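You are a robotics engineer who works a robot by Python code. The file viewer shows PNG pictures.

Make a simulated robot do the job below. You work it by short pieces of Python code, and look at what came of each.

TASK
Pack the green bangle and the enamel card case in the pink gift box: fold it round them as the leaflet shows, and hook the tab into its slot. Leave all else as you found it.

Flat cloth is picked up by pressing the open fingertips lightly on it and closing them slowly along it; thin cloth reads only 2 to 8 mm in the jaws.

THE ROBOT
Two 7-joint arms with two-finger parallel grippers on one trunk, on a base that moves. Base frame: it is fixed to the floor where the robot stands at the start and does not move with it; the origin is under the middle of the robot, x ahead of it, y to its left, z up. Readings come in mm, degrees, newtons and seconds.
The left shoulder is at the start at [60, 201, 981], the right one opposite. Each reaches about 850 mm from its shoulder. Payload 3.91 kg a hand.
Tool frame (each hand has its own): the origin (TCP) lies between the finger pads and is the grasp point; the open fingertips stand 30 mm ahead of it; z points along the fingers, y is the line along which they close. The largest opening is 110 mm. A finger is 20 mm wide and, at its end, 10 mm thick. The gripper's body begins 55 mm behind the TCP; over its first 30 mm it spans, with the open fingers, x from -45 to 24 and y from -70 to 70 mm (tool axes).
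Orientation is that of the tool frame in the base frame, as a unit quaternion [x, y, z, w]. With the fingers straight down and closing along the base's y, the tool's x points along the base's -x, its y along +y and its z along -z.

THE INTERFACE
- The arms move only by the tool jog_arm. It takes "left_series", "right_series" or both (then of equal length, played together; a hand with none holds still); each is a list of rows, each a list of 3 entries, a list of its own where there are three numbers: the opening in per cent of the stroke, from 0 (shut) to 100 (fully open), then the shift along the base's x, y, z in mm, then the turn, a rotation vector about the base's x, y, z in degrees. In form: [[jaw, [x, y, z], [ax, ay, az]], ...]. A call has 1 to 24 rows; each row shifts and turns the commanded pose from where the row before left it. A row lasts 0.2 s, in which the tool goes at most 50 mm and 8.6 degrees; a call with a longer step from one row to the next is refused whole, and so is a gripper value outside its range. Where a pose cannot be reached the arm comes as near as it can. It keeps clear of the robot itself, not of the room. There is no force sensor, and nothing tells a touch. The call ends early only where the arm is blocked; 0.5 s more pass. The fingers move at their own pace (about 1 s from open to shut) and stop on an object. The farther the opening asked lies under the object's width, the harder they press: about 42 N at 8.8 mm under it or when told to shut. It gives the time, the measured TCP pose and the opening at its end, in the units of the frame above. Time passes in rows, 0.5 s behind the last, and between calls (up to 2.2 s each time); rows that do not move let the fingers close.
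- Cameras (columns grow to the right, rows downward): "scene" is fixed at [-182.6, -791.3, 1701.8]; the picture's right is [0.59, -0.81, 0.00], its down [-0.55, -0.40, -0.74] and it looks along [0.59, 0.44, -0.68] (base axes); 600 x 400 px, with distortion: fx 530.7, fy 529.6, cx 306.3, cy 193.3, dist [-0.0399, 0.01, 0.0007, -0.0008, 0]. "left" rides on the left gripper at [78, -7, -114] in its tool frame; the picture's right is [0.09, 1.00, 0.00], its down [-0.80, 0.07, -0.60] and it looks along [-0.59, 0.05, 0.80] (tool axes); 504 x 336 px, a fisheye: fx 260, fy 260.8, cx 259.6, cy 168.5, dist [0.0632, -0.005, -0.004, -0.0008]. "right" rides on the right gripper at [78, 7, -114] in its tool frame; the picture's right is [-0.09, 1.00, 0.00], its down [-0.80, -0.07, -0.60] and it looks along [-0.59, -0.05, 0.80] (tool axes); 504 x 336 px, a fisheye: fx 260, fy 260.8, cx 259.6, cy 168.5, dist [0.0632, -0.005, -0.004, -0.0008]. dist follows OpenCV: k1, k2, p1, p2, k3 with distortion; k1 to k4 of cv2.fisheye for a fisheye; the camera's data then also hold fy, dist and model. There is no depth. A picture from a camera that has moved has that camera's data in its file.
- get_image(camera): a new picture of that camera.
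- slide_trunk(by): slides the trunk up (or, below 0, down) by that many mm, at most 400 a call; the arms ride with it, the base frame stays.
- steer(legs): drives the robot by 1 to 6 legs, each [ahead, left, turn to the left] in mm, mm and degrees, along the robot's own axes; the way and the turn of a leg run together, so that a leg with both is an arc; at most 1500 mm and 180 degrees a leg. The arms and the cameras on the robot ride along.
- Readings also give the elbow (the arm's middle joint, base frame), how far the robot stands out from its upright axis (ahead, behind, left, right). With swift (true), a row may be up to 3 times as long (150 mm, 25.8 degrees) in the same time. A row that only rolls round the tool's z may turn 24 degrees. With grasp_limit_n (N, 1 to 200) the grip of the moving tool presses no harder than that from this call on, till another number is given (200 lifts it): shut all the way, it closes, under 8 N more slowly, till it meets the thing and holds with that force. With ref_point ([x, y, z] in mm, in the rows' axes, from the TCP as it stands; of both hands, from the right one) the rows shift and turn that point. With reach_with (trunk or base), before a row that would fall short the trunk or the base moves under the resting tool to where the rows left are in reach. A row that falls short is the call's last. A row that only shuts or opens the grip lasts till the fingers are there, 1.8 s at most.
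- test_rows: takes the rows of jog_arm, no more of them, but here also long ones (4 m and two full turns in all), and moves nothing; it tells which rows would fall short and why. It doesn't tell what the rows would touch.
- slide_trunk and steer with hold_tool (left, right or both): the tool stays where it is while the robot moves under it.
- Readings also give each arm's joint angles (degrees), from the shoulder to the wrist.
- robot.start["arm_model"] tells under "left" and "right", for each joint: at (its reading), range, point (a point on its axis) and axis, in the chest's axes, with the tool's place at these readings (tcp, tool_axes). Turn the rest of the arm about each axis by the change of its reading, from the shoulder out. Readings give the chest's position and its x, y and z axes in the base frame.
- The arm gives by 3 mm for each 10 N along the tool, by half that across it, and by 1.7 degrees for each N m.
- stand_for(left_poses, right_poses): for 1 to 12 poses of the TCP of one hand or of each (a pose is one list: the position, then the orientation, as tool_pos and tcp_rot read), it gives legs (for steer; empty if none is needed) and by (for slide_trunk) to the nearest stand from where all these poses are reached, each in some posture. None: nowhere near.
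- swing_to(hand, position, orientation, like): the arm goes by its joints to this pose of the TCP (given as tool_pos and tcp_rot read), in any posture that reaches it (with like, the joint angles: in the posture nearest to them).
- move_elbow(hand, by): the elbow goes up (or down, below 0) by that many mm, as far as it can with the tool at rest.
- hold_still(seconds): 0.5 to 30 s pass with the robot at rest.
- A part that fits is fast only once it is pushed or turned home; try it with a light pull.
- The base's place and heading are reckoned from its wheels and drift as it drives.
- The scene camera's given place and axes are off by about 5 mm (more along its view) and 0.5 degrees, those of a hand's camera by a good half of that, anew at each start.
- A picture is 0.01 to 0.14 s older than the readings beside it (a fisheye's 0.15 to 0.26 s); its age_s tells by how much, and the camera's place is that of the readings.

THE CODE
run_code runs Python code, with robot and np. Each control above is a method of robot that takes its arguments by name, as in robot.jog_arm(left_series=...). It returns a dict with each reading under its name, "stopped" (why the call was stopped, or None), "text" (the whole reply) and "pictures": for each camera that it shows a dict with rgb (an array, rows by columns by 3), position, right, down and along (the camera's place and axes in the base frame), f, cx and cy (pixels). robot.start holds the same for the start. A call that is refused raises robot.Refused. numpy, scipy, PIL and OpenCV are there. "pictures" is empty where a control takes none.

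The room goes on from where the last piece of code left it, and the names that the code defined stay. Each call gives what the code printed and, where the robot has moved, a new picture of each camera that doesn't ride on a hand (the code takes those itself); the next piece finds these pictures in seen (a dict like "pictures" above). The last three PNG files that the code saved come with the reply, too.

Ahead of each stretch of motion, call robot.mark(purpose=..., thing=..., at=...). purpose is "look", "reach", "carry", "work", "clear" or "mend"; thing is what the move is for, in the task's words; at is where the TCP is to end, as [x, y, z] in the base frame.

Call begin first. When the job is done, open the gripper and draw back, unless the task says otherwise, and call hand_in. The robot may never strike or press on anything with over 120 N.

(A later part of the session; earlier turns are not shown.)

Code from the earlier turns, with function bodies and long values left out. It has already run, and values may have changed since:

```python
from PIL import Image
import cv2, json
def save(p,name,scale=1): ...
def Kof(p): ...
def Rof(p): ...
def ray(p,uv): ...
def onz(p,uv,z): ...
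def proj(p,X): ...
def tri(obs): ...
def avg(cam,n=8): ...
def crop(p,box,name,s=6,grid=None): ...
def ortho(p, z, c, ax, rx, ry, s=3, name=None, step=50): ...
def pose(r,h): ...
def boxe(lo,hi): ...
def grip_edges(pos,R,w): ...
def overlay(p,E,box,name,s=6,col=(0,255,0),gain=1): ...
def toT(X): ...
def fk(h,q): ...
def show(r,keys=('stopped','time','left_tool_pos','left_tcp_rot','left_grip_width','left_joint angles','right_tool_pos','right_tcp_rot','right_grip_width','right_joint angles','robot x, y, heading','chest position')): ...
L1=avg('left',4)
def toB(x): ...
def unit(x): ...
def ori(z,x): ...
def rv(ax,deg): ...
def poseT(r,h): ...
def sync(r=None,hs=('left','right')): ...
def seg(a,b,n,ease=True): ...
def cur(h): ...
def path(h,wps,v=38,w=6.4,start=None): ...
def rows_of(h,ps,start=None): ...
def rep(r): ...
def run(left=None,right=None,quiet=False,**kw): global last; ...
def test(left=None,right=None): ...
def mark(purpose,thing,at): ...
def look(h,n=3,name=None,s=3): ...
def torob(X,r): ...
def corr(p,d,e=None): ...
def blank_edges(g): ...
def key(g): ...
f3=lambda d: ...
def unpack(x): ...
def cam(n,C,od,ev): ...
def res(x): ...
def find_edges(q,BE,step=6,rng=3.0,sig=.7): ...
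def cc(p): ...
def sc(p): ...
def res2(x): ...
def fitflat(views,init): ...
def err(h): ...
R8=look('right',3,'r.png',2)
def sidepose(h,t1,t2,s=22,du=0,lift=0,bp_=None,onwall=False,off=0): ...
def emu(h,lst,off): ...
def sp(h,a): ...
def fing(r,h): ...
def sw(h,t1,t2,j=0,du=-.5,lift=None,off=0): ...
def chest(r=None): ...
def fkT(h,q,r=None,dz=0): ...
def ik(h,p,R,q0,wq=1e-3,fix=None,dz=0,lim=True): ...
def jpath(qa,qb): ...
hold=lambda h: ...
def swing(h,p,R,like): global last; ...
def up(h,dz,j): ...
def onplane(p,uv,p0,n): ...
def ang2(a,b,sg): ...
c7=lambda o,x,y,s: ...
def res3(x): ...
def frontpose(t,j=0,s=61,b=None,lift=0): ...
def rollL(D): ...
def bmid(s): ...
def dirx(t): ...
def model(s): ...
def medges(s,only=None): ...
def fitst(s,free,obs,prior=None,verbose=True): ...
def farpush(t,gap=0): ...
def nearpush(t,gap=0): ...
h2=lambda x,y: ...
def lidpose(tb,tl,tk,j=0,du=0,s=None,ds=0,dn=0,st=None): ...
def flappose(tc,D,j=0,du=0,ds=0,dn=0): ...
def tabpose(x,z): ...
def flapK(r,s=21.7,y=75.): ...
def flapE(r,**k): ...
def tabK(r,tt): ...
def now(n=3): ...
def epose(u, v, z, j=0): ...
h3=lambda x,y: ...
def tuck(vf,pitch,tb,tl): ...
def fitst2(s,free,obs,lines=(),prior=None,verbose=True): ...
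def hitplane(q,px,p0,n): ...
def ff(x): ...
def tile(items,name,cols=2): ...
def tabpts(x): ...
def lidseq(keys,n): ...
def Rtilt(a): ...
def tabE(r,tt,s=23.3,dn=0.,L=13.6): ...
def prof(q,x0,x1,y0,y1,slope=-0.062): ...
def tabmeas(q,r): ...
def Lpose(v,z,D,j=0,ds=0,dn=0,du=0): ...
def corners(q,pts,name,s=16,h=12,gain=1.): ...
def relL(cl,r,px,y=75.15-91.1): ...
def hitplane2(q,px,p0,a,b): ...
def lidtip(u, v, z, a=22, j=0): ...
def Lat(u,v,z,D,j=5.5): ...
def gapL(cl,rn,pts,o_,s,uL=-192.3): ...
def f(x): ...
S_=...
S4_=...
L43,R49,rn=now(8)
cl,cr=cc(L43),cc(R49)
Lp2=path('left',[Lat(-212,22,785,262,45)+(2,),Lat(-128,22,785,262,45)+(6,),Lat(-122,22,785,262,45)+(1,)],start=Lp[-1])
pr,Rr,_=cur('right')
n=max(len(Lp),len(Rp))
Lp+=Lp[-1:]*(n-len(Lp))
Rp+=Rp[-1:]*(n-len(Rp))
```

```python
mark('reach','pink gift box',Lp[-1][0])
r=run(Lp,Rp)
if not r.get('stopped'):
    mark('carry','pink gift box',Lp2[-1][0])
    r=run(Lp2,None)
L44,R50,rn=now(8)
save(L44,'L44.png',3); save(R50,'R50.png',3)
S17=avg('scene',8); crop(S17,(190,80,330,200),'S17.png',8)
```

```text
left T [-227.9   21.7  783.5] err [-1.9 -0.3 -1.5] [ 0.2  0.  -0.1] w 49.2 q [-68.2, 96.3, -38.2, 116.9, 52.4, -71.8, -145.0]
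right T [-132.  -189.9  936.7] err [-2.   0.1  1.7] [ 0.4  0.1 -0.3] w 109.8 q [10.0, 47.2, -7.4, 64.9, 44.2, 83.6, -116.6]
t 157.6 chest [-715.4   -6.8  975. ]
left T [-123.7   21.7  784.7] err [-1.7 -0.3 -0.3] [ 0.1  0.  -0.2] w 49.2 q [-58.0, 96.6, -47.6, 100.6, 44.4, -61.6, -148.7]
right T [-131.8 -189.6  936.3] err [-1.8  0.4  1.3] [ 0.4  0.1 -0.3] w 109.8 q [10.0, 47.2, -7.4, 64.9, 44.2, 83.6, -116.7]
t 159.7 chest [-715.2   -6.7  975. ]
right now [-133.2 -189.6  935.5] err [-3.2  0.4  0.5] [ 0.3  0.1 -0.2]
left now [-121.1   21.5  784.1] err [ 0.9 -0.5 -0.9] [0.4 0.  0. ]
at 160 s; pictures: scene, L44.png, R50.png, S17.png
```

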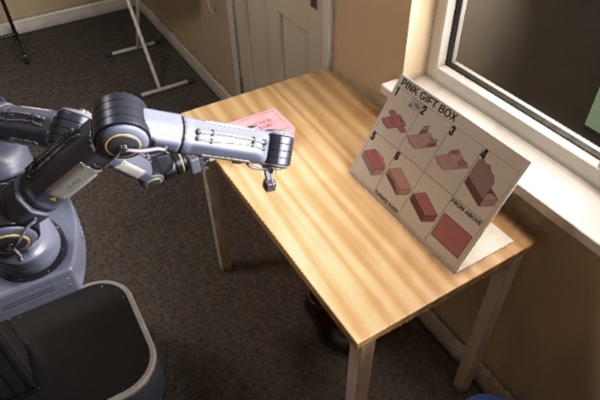

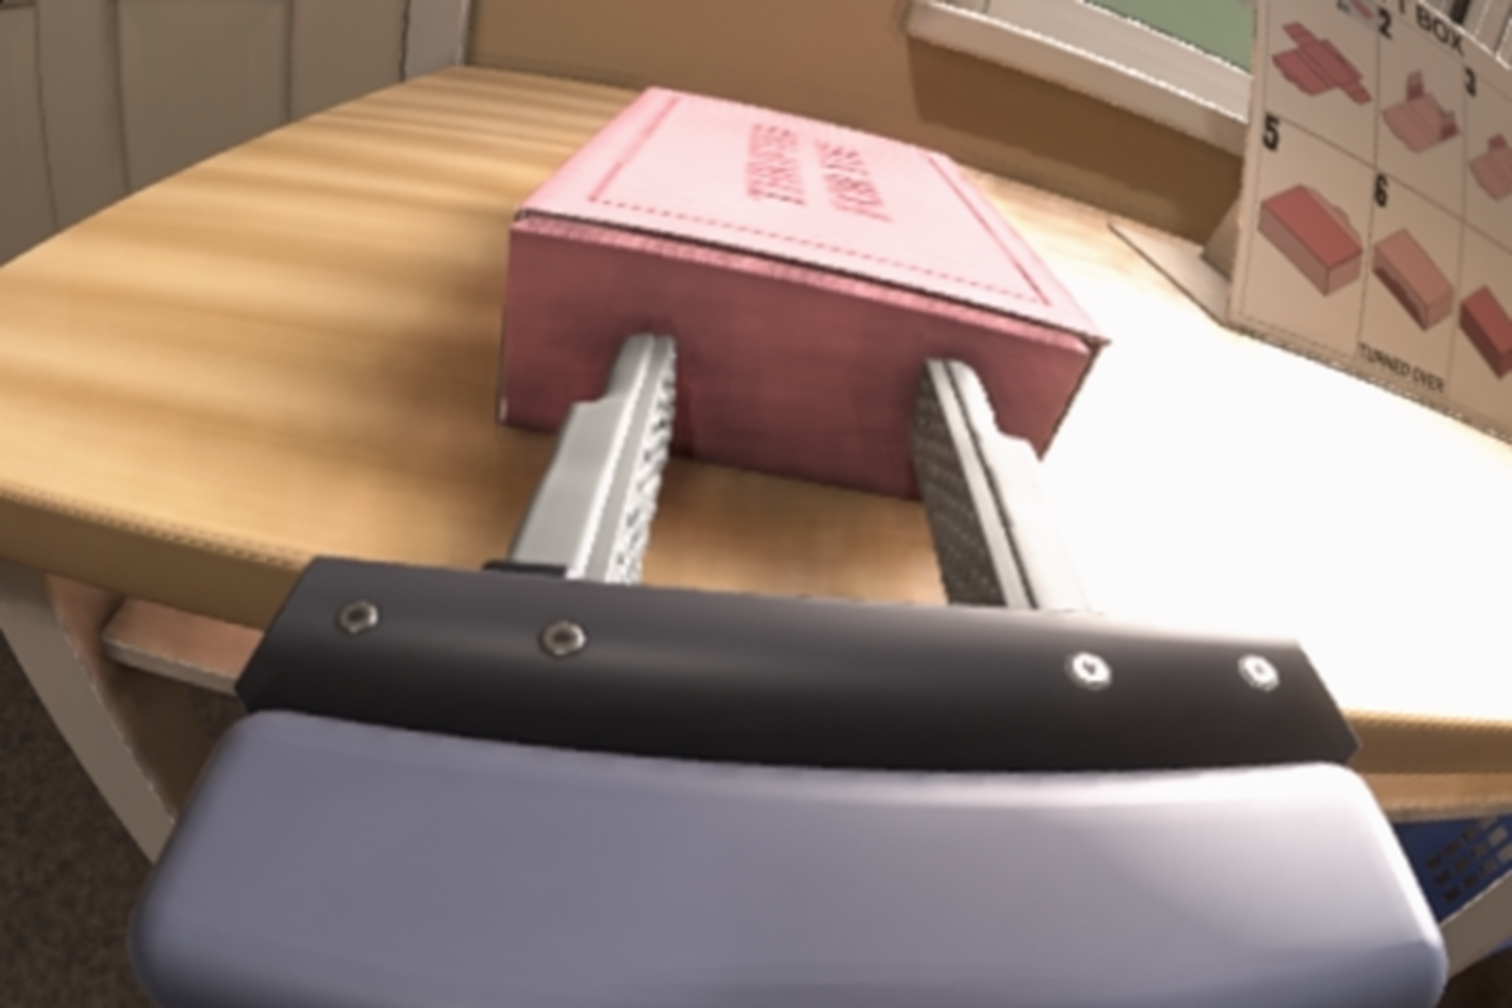

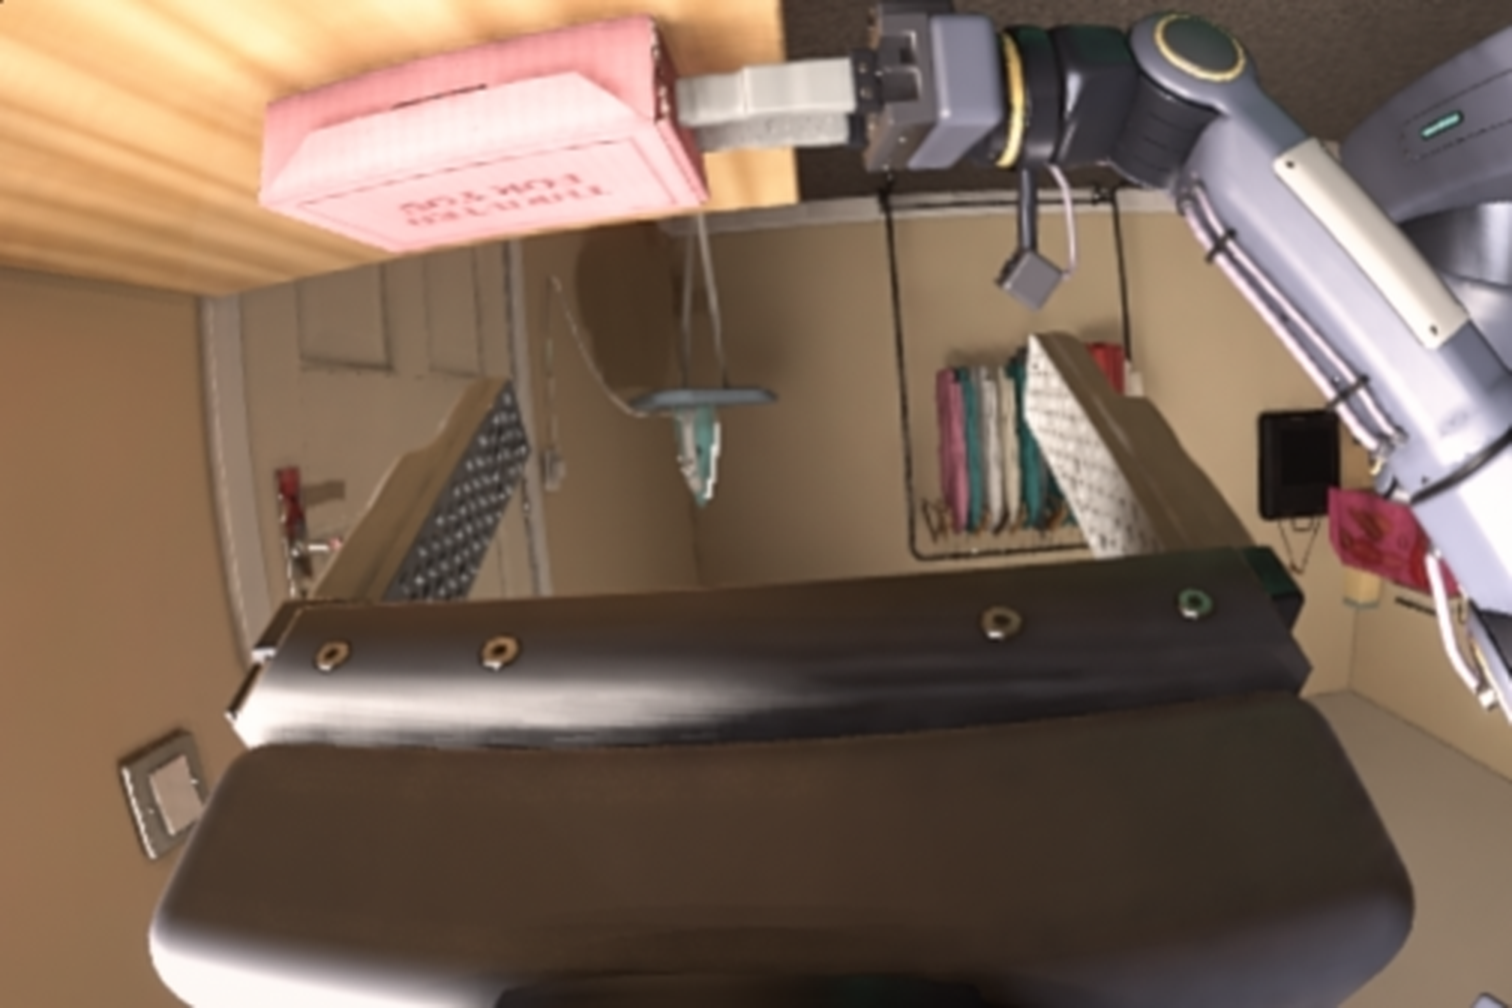

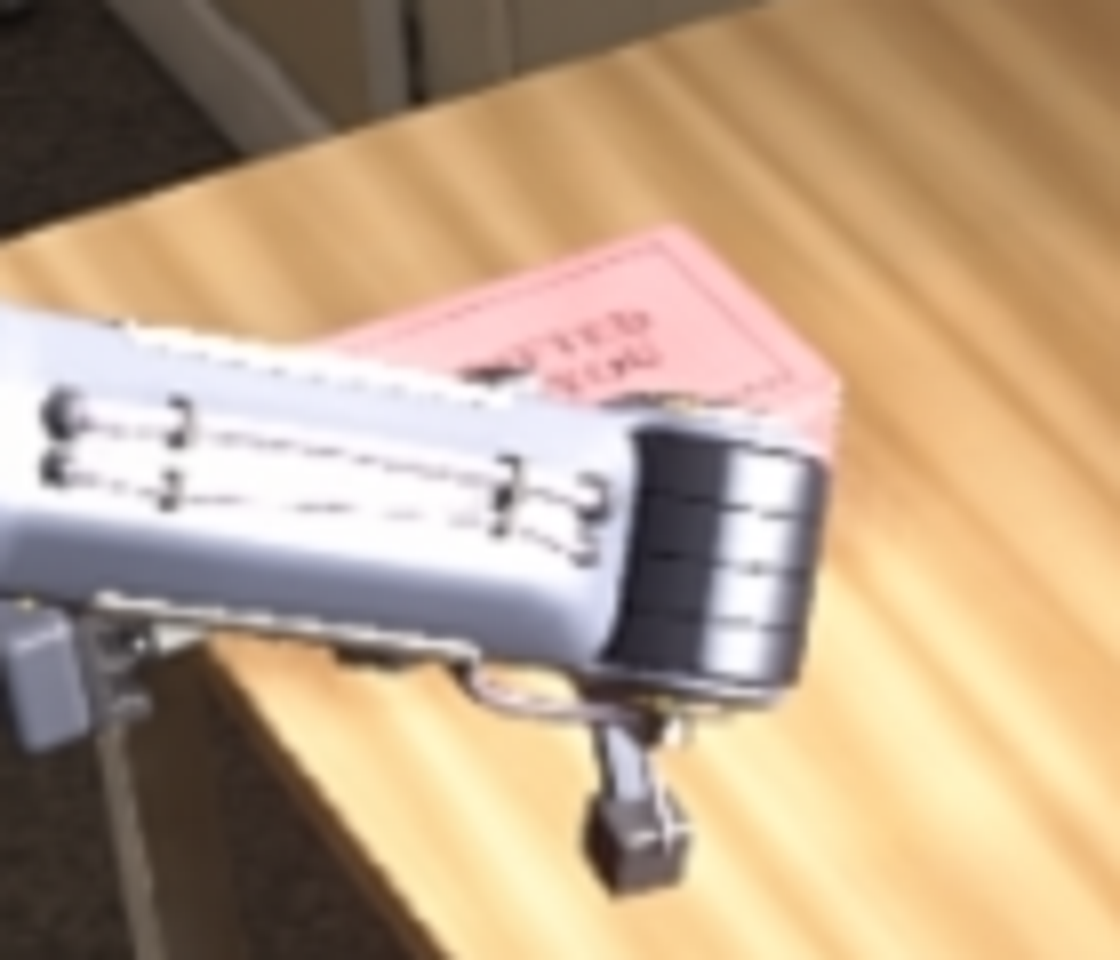

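```python
Lp=path('left',[Lat(-145,22,787,262,50)+(1,),Lat(-240,50,840,250,100)+(4,)],v=45)
t=robot.test_rows(left_series=rows_of('left',Lp))['text']; print(t)
if t.startswith('every row'):
    mark('clear','pink gift box',Lp[-1][0])
    r=run(Lp,None)
    L45,R51,rn=now(10)
    cl,cr=cc(L45),cc(R51)
    save(L45,'L45.png',3)
    overlay(cr,[],(75,0,250,95),'o2.png',8,gain=.9)
    S18=avg('scene',8); save(S18,'S18.png',2)
```

```text
every row is in reach
left T [-239.9   48.   839.9] err [ 0.1 -2.  -0.1] [ 0.3 -0.1  0.2] w 109.9 q [-68.4, 86.5, -40.7, 127.1, 46.0, -74.2, -132.0]
right T [-131.8 -189.6  936.3] err [-1.8  0.4  1.3] [ 0.4  0.1 -0.3] w 109.8 q [10.0, 47.4, -7.4, 64.9, 44.2, 83.5, -116.8]
t 161.9 chest [-713.8   -6.8  978.1]
right now [-133.2 -189.6  935.5] err [-3.2  0.4  0.5] [ 0.3  0.1 -0.2]
left now [-239.4   48.2  838.3] err [ 0.6 -1.8 -1.7] [ 0.4 -0.1  0.2]
at 162 s; pictures: scene, L45.png, o2.png, S18.png
```

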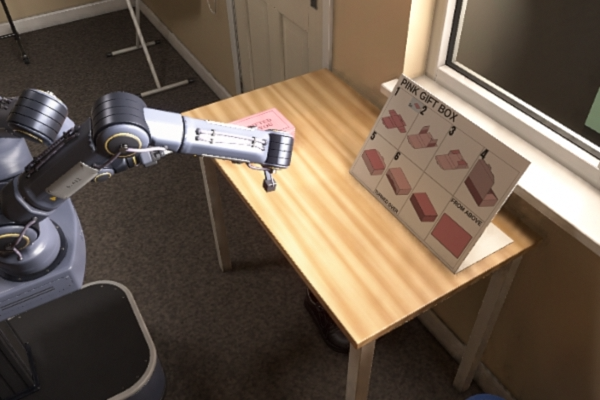

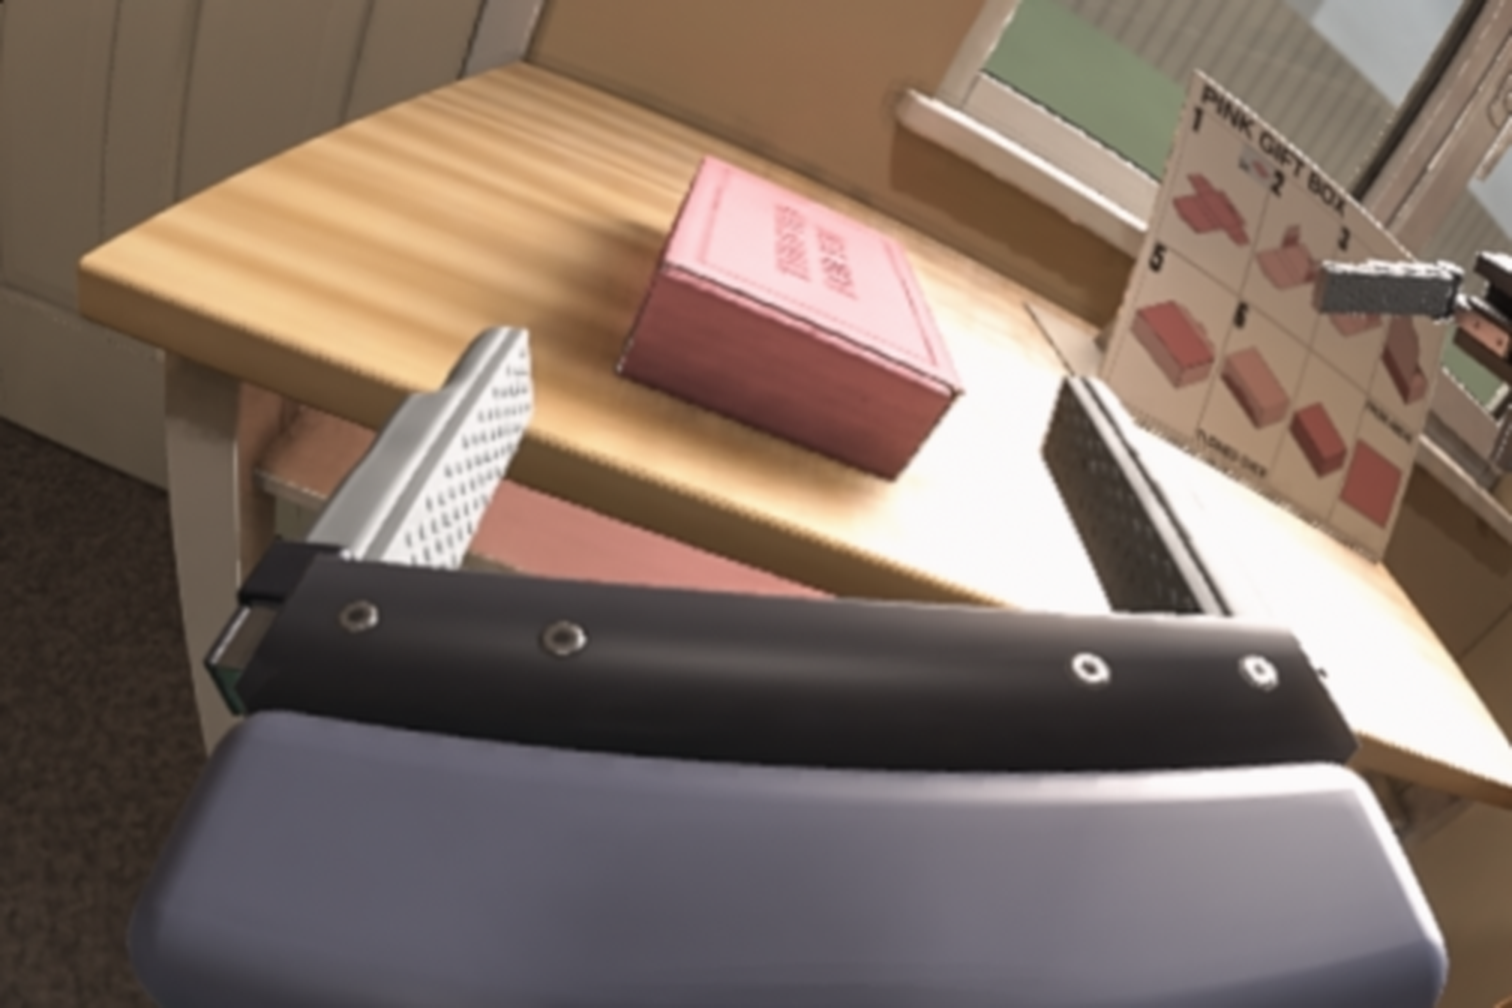

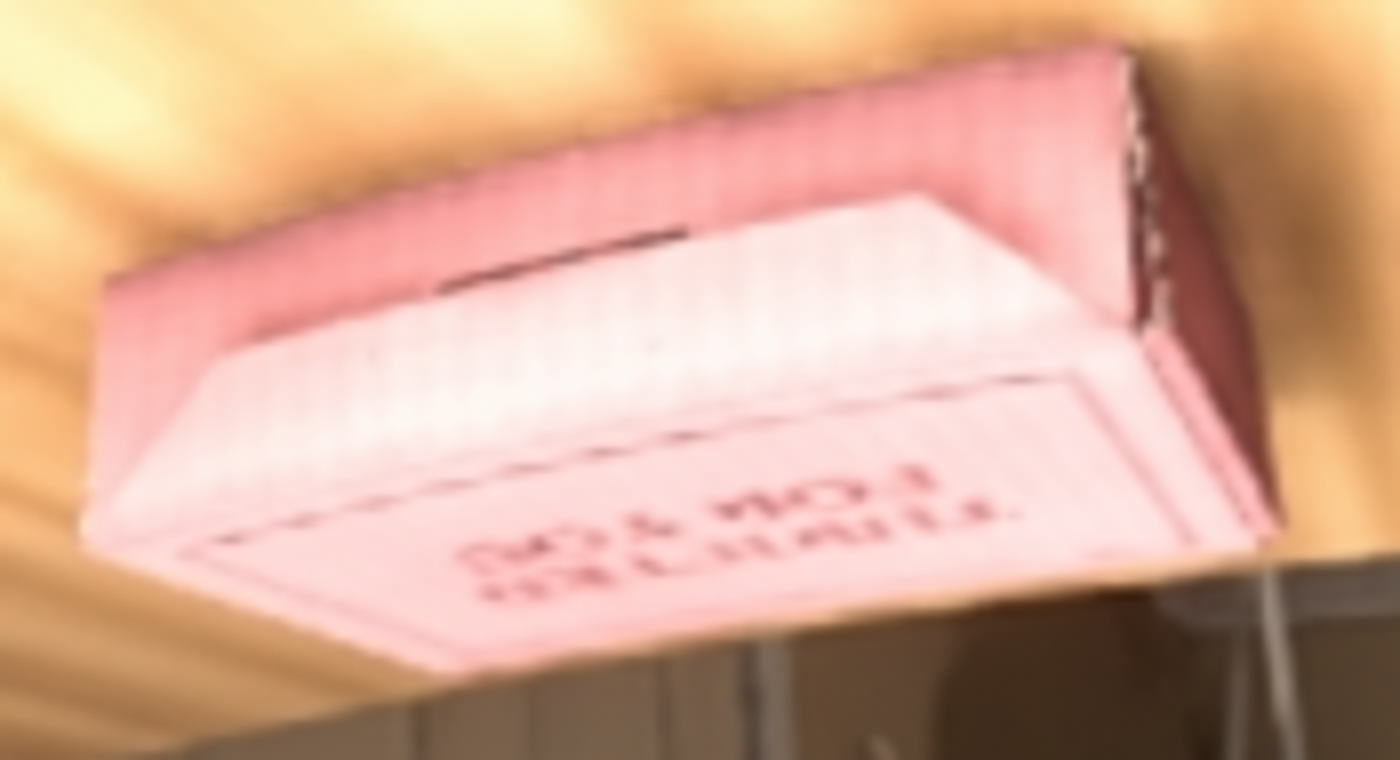

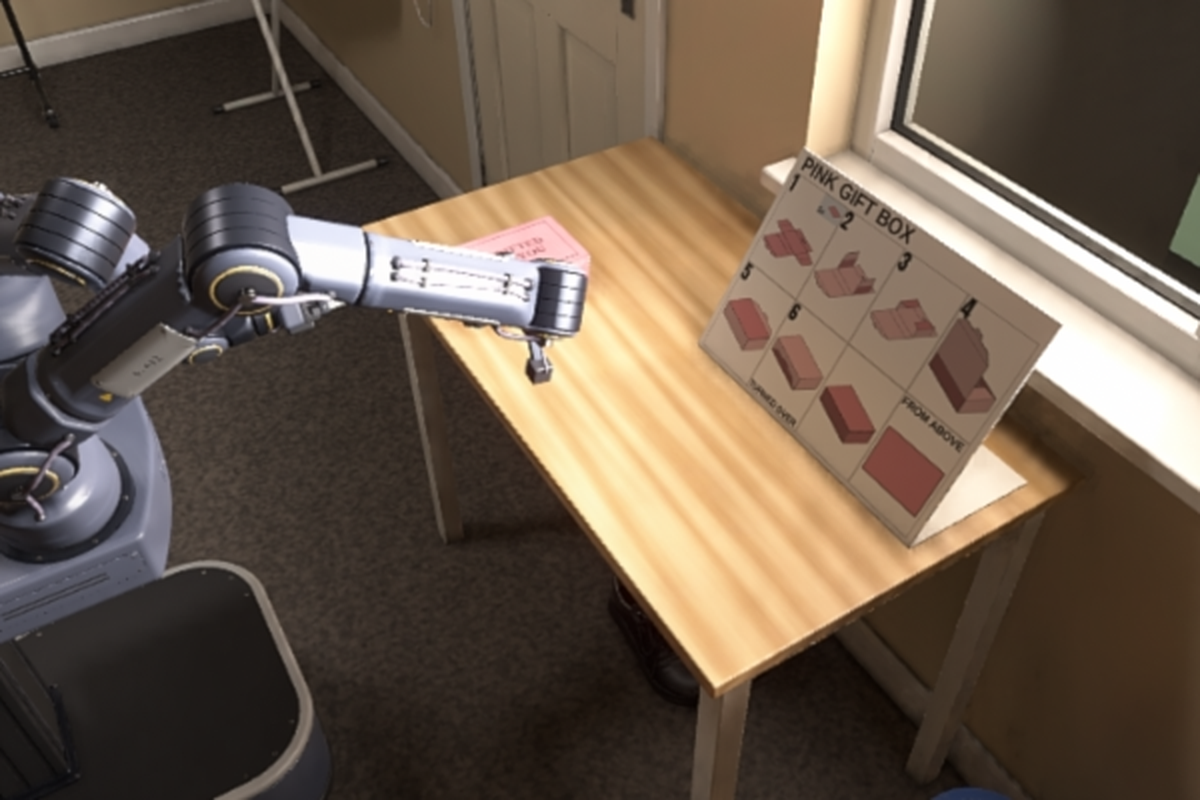

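```python
S19=avg('scene',20)
src=np.float32([[806,147],[1062,324],[912,546],[699,346]])/2-.25
Hm=cv2.getPerspectiveTransform(src,np.float32([[0,0],[1400,0],[1400,900],[0,900]])) if 'cv2' in globals() else None
import cv2
Hm=cv2.getPerspectiveTransform(src,np.float32([[0,0],[1400,0],[1400,900],[0,900]]))
Image.fromarray(np.clip(cv2.warpPerspective(S19['rgb'],Hm,(1400,900),flags=cv2.INTER_CUBIC)*1.35,0,255).astype(np.uint8)).save('leaf.png')
tile([(R8,[],(0,40,150,260),4,1.2),(L1,[],(0,90,130,320),4,1.4)],'t1.png')
o_=(75,0)
obs=[(cr,'bfR',c7(o_,106,281,8),1),(cr,'bfL',c7(o_,1120,42,8),1),(cr,'lR',c7(o_,84,545,8),1),(cr,'lL',c7(o_,1138,338,8),1),(cr,'tL',c7(o_,918,194,8),1),(cr,'tR',c7(o_,220,358,8),1),(cr,'stfL',c7(o_,1168,325,8),1),
(cl,'kL',h3(664,262),1),(cl,'kR',h3(706,158),1),(cl,'lL',h3(962,391),1),(cl,'lR',h3(893,236),1),(cl,'bbL',h3(619,372),1),(cl,'bfL',h3(895,481),1)]
SE=fitst2(dict(S4_,u0=0,v0=20,yaw=90,sl=87),['u0','v0','yaw','z','tb','tl','tk','sl'],obs,prior=dict(u0=20,v0=20,z=3,yaw=6))
```

```text
{'u0': (2.0, 0.6), 'v0': (23.5, 0.8), 'yaw': (90.8, 0.3), 'z': (761.6, 0.6), 'tb': (90.5, 1.2), 'tl': (89.5, 1.3), 'tk': (83.0, 4.5), 'sl': (84.3, 1.6)} res [-0.4  0.5 -0.1 -0.1  0.5  1.  -0.8 -0.4 -0.   0.1  0.  -0.  -0.1 -0.3 -0.4 -0.8 -1.1 -1.4  0.6 -0.1  1.6  2.3 -1.   0.4  0.4  0.6]
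at 162 s; pictures: leaf.png, t1.png
```

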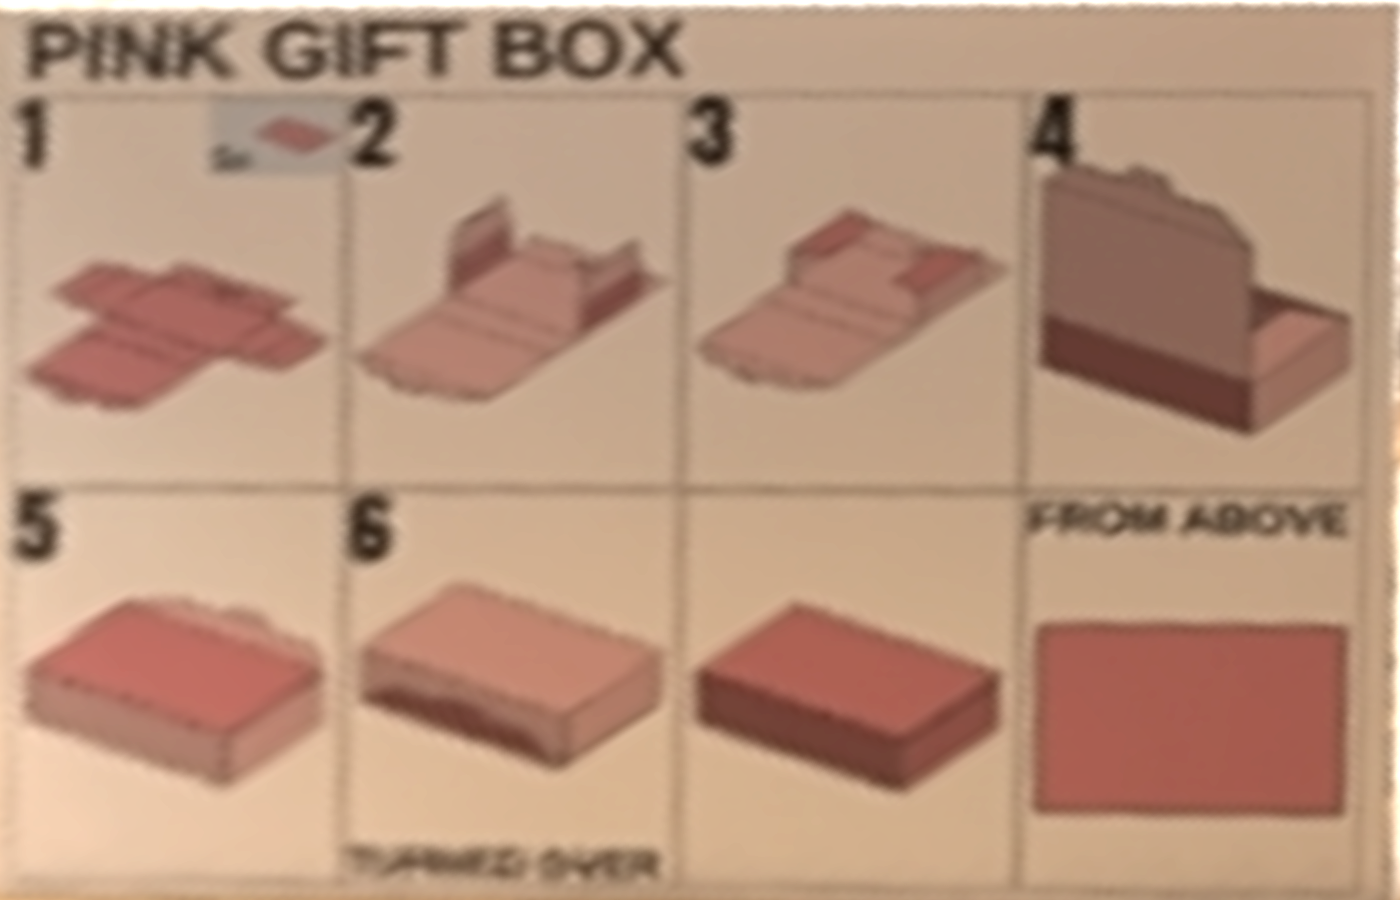

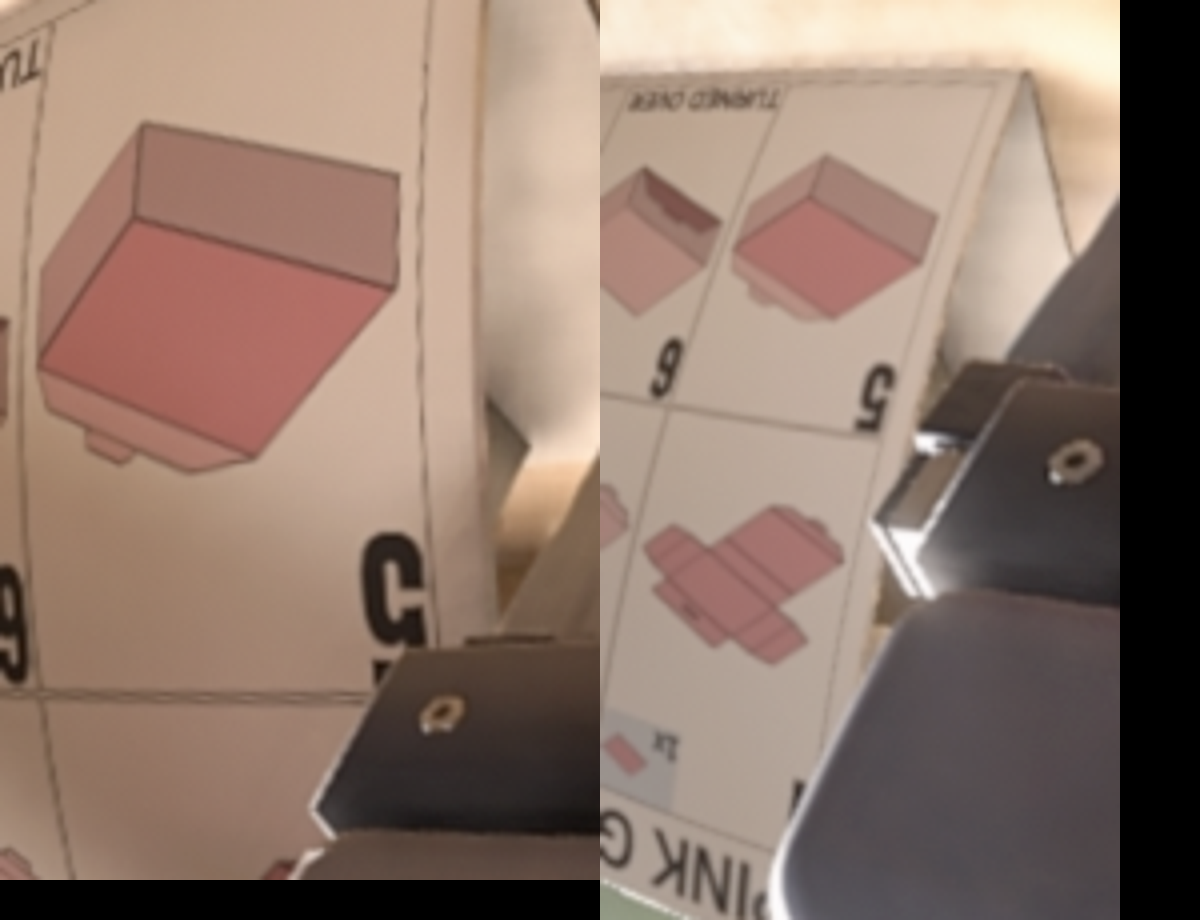

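Request:
hand_in()

```text
Handed in.
```

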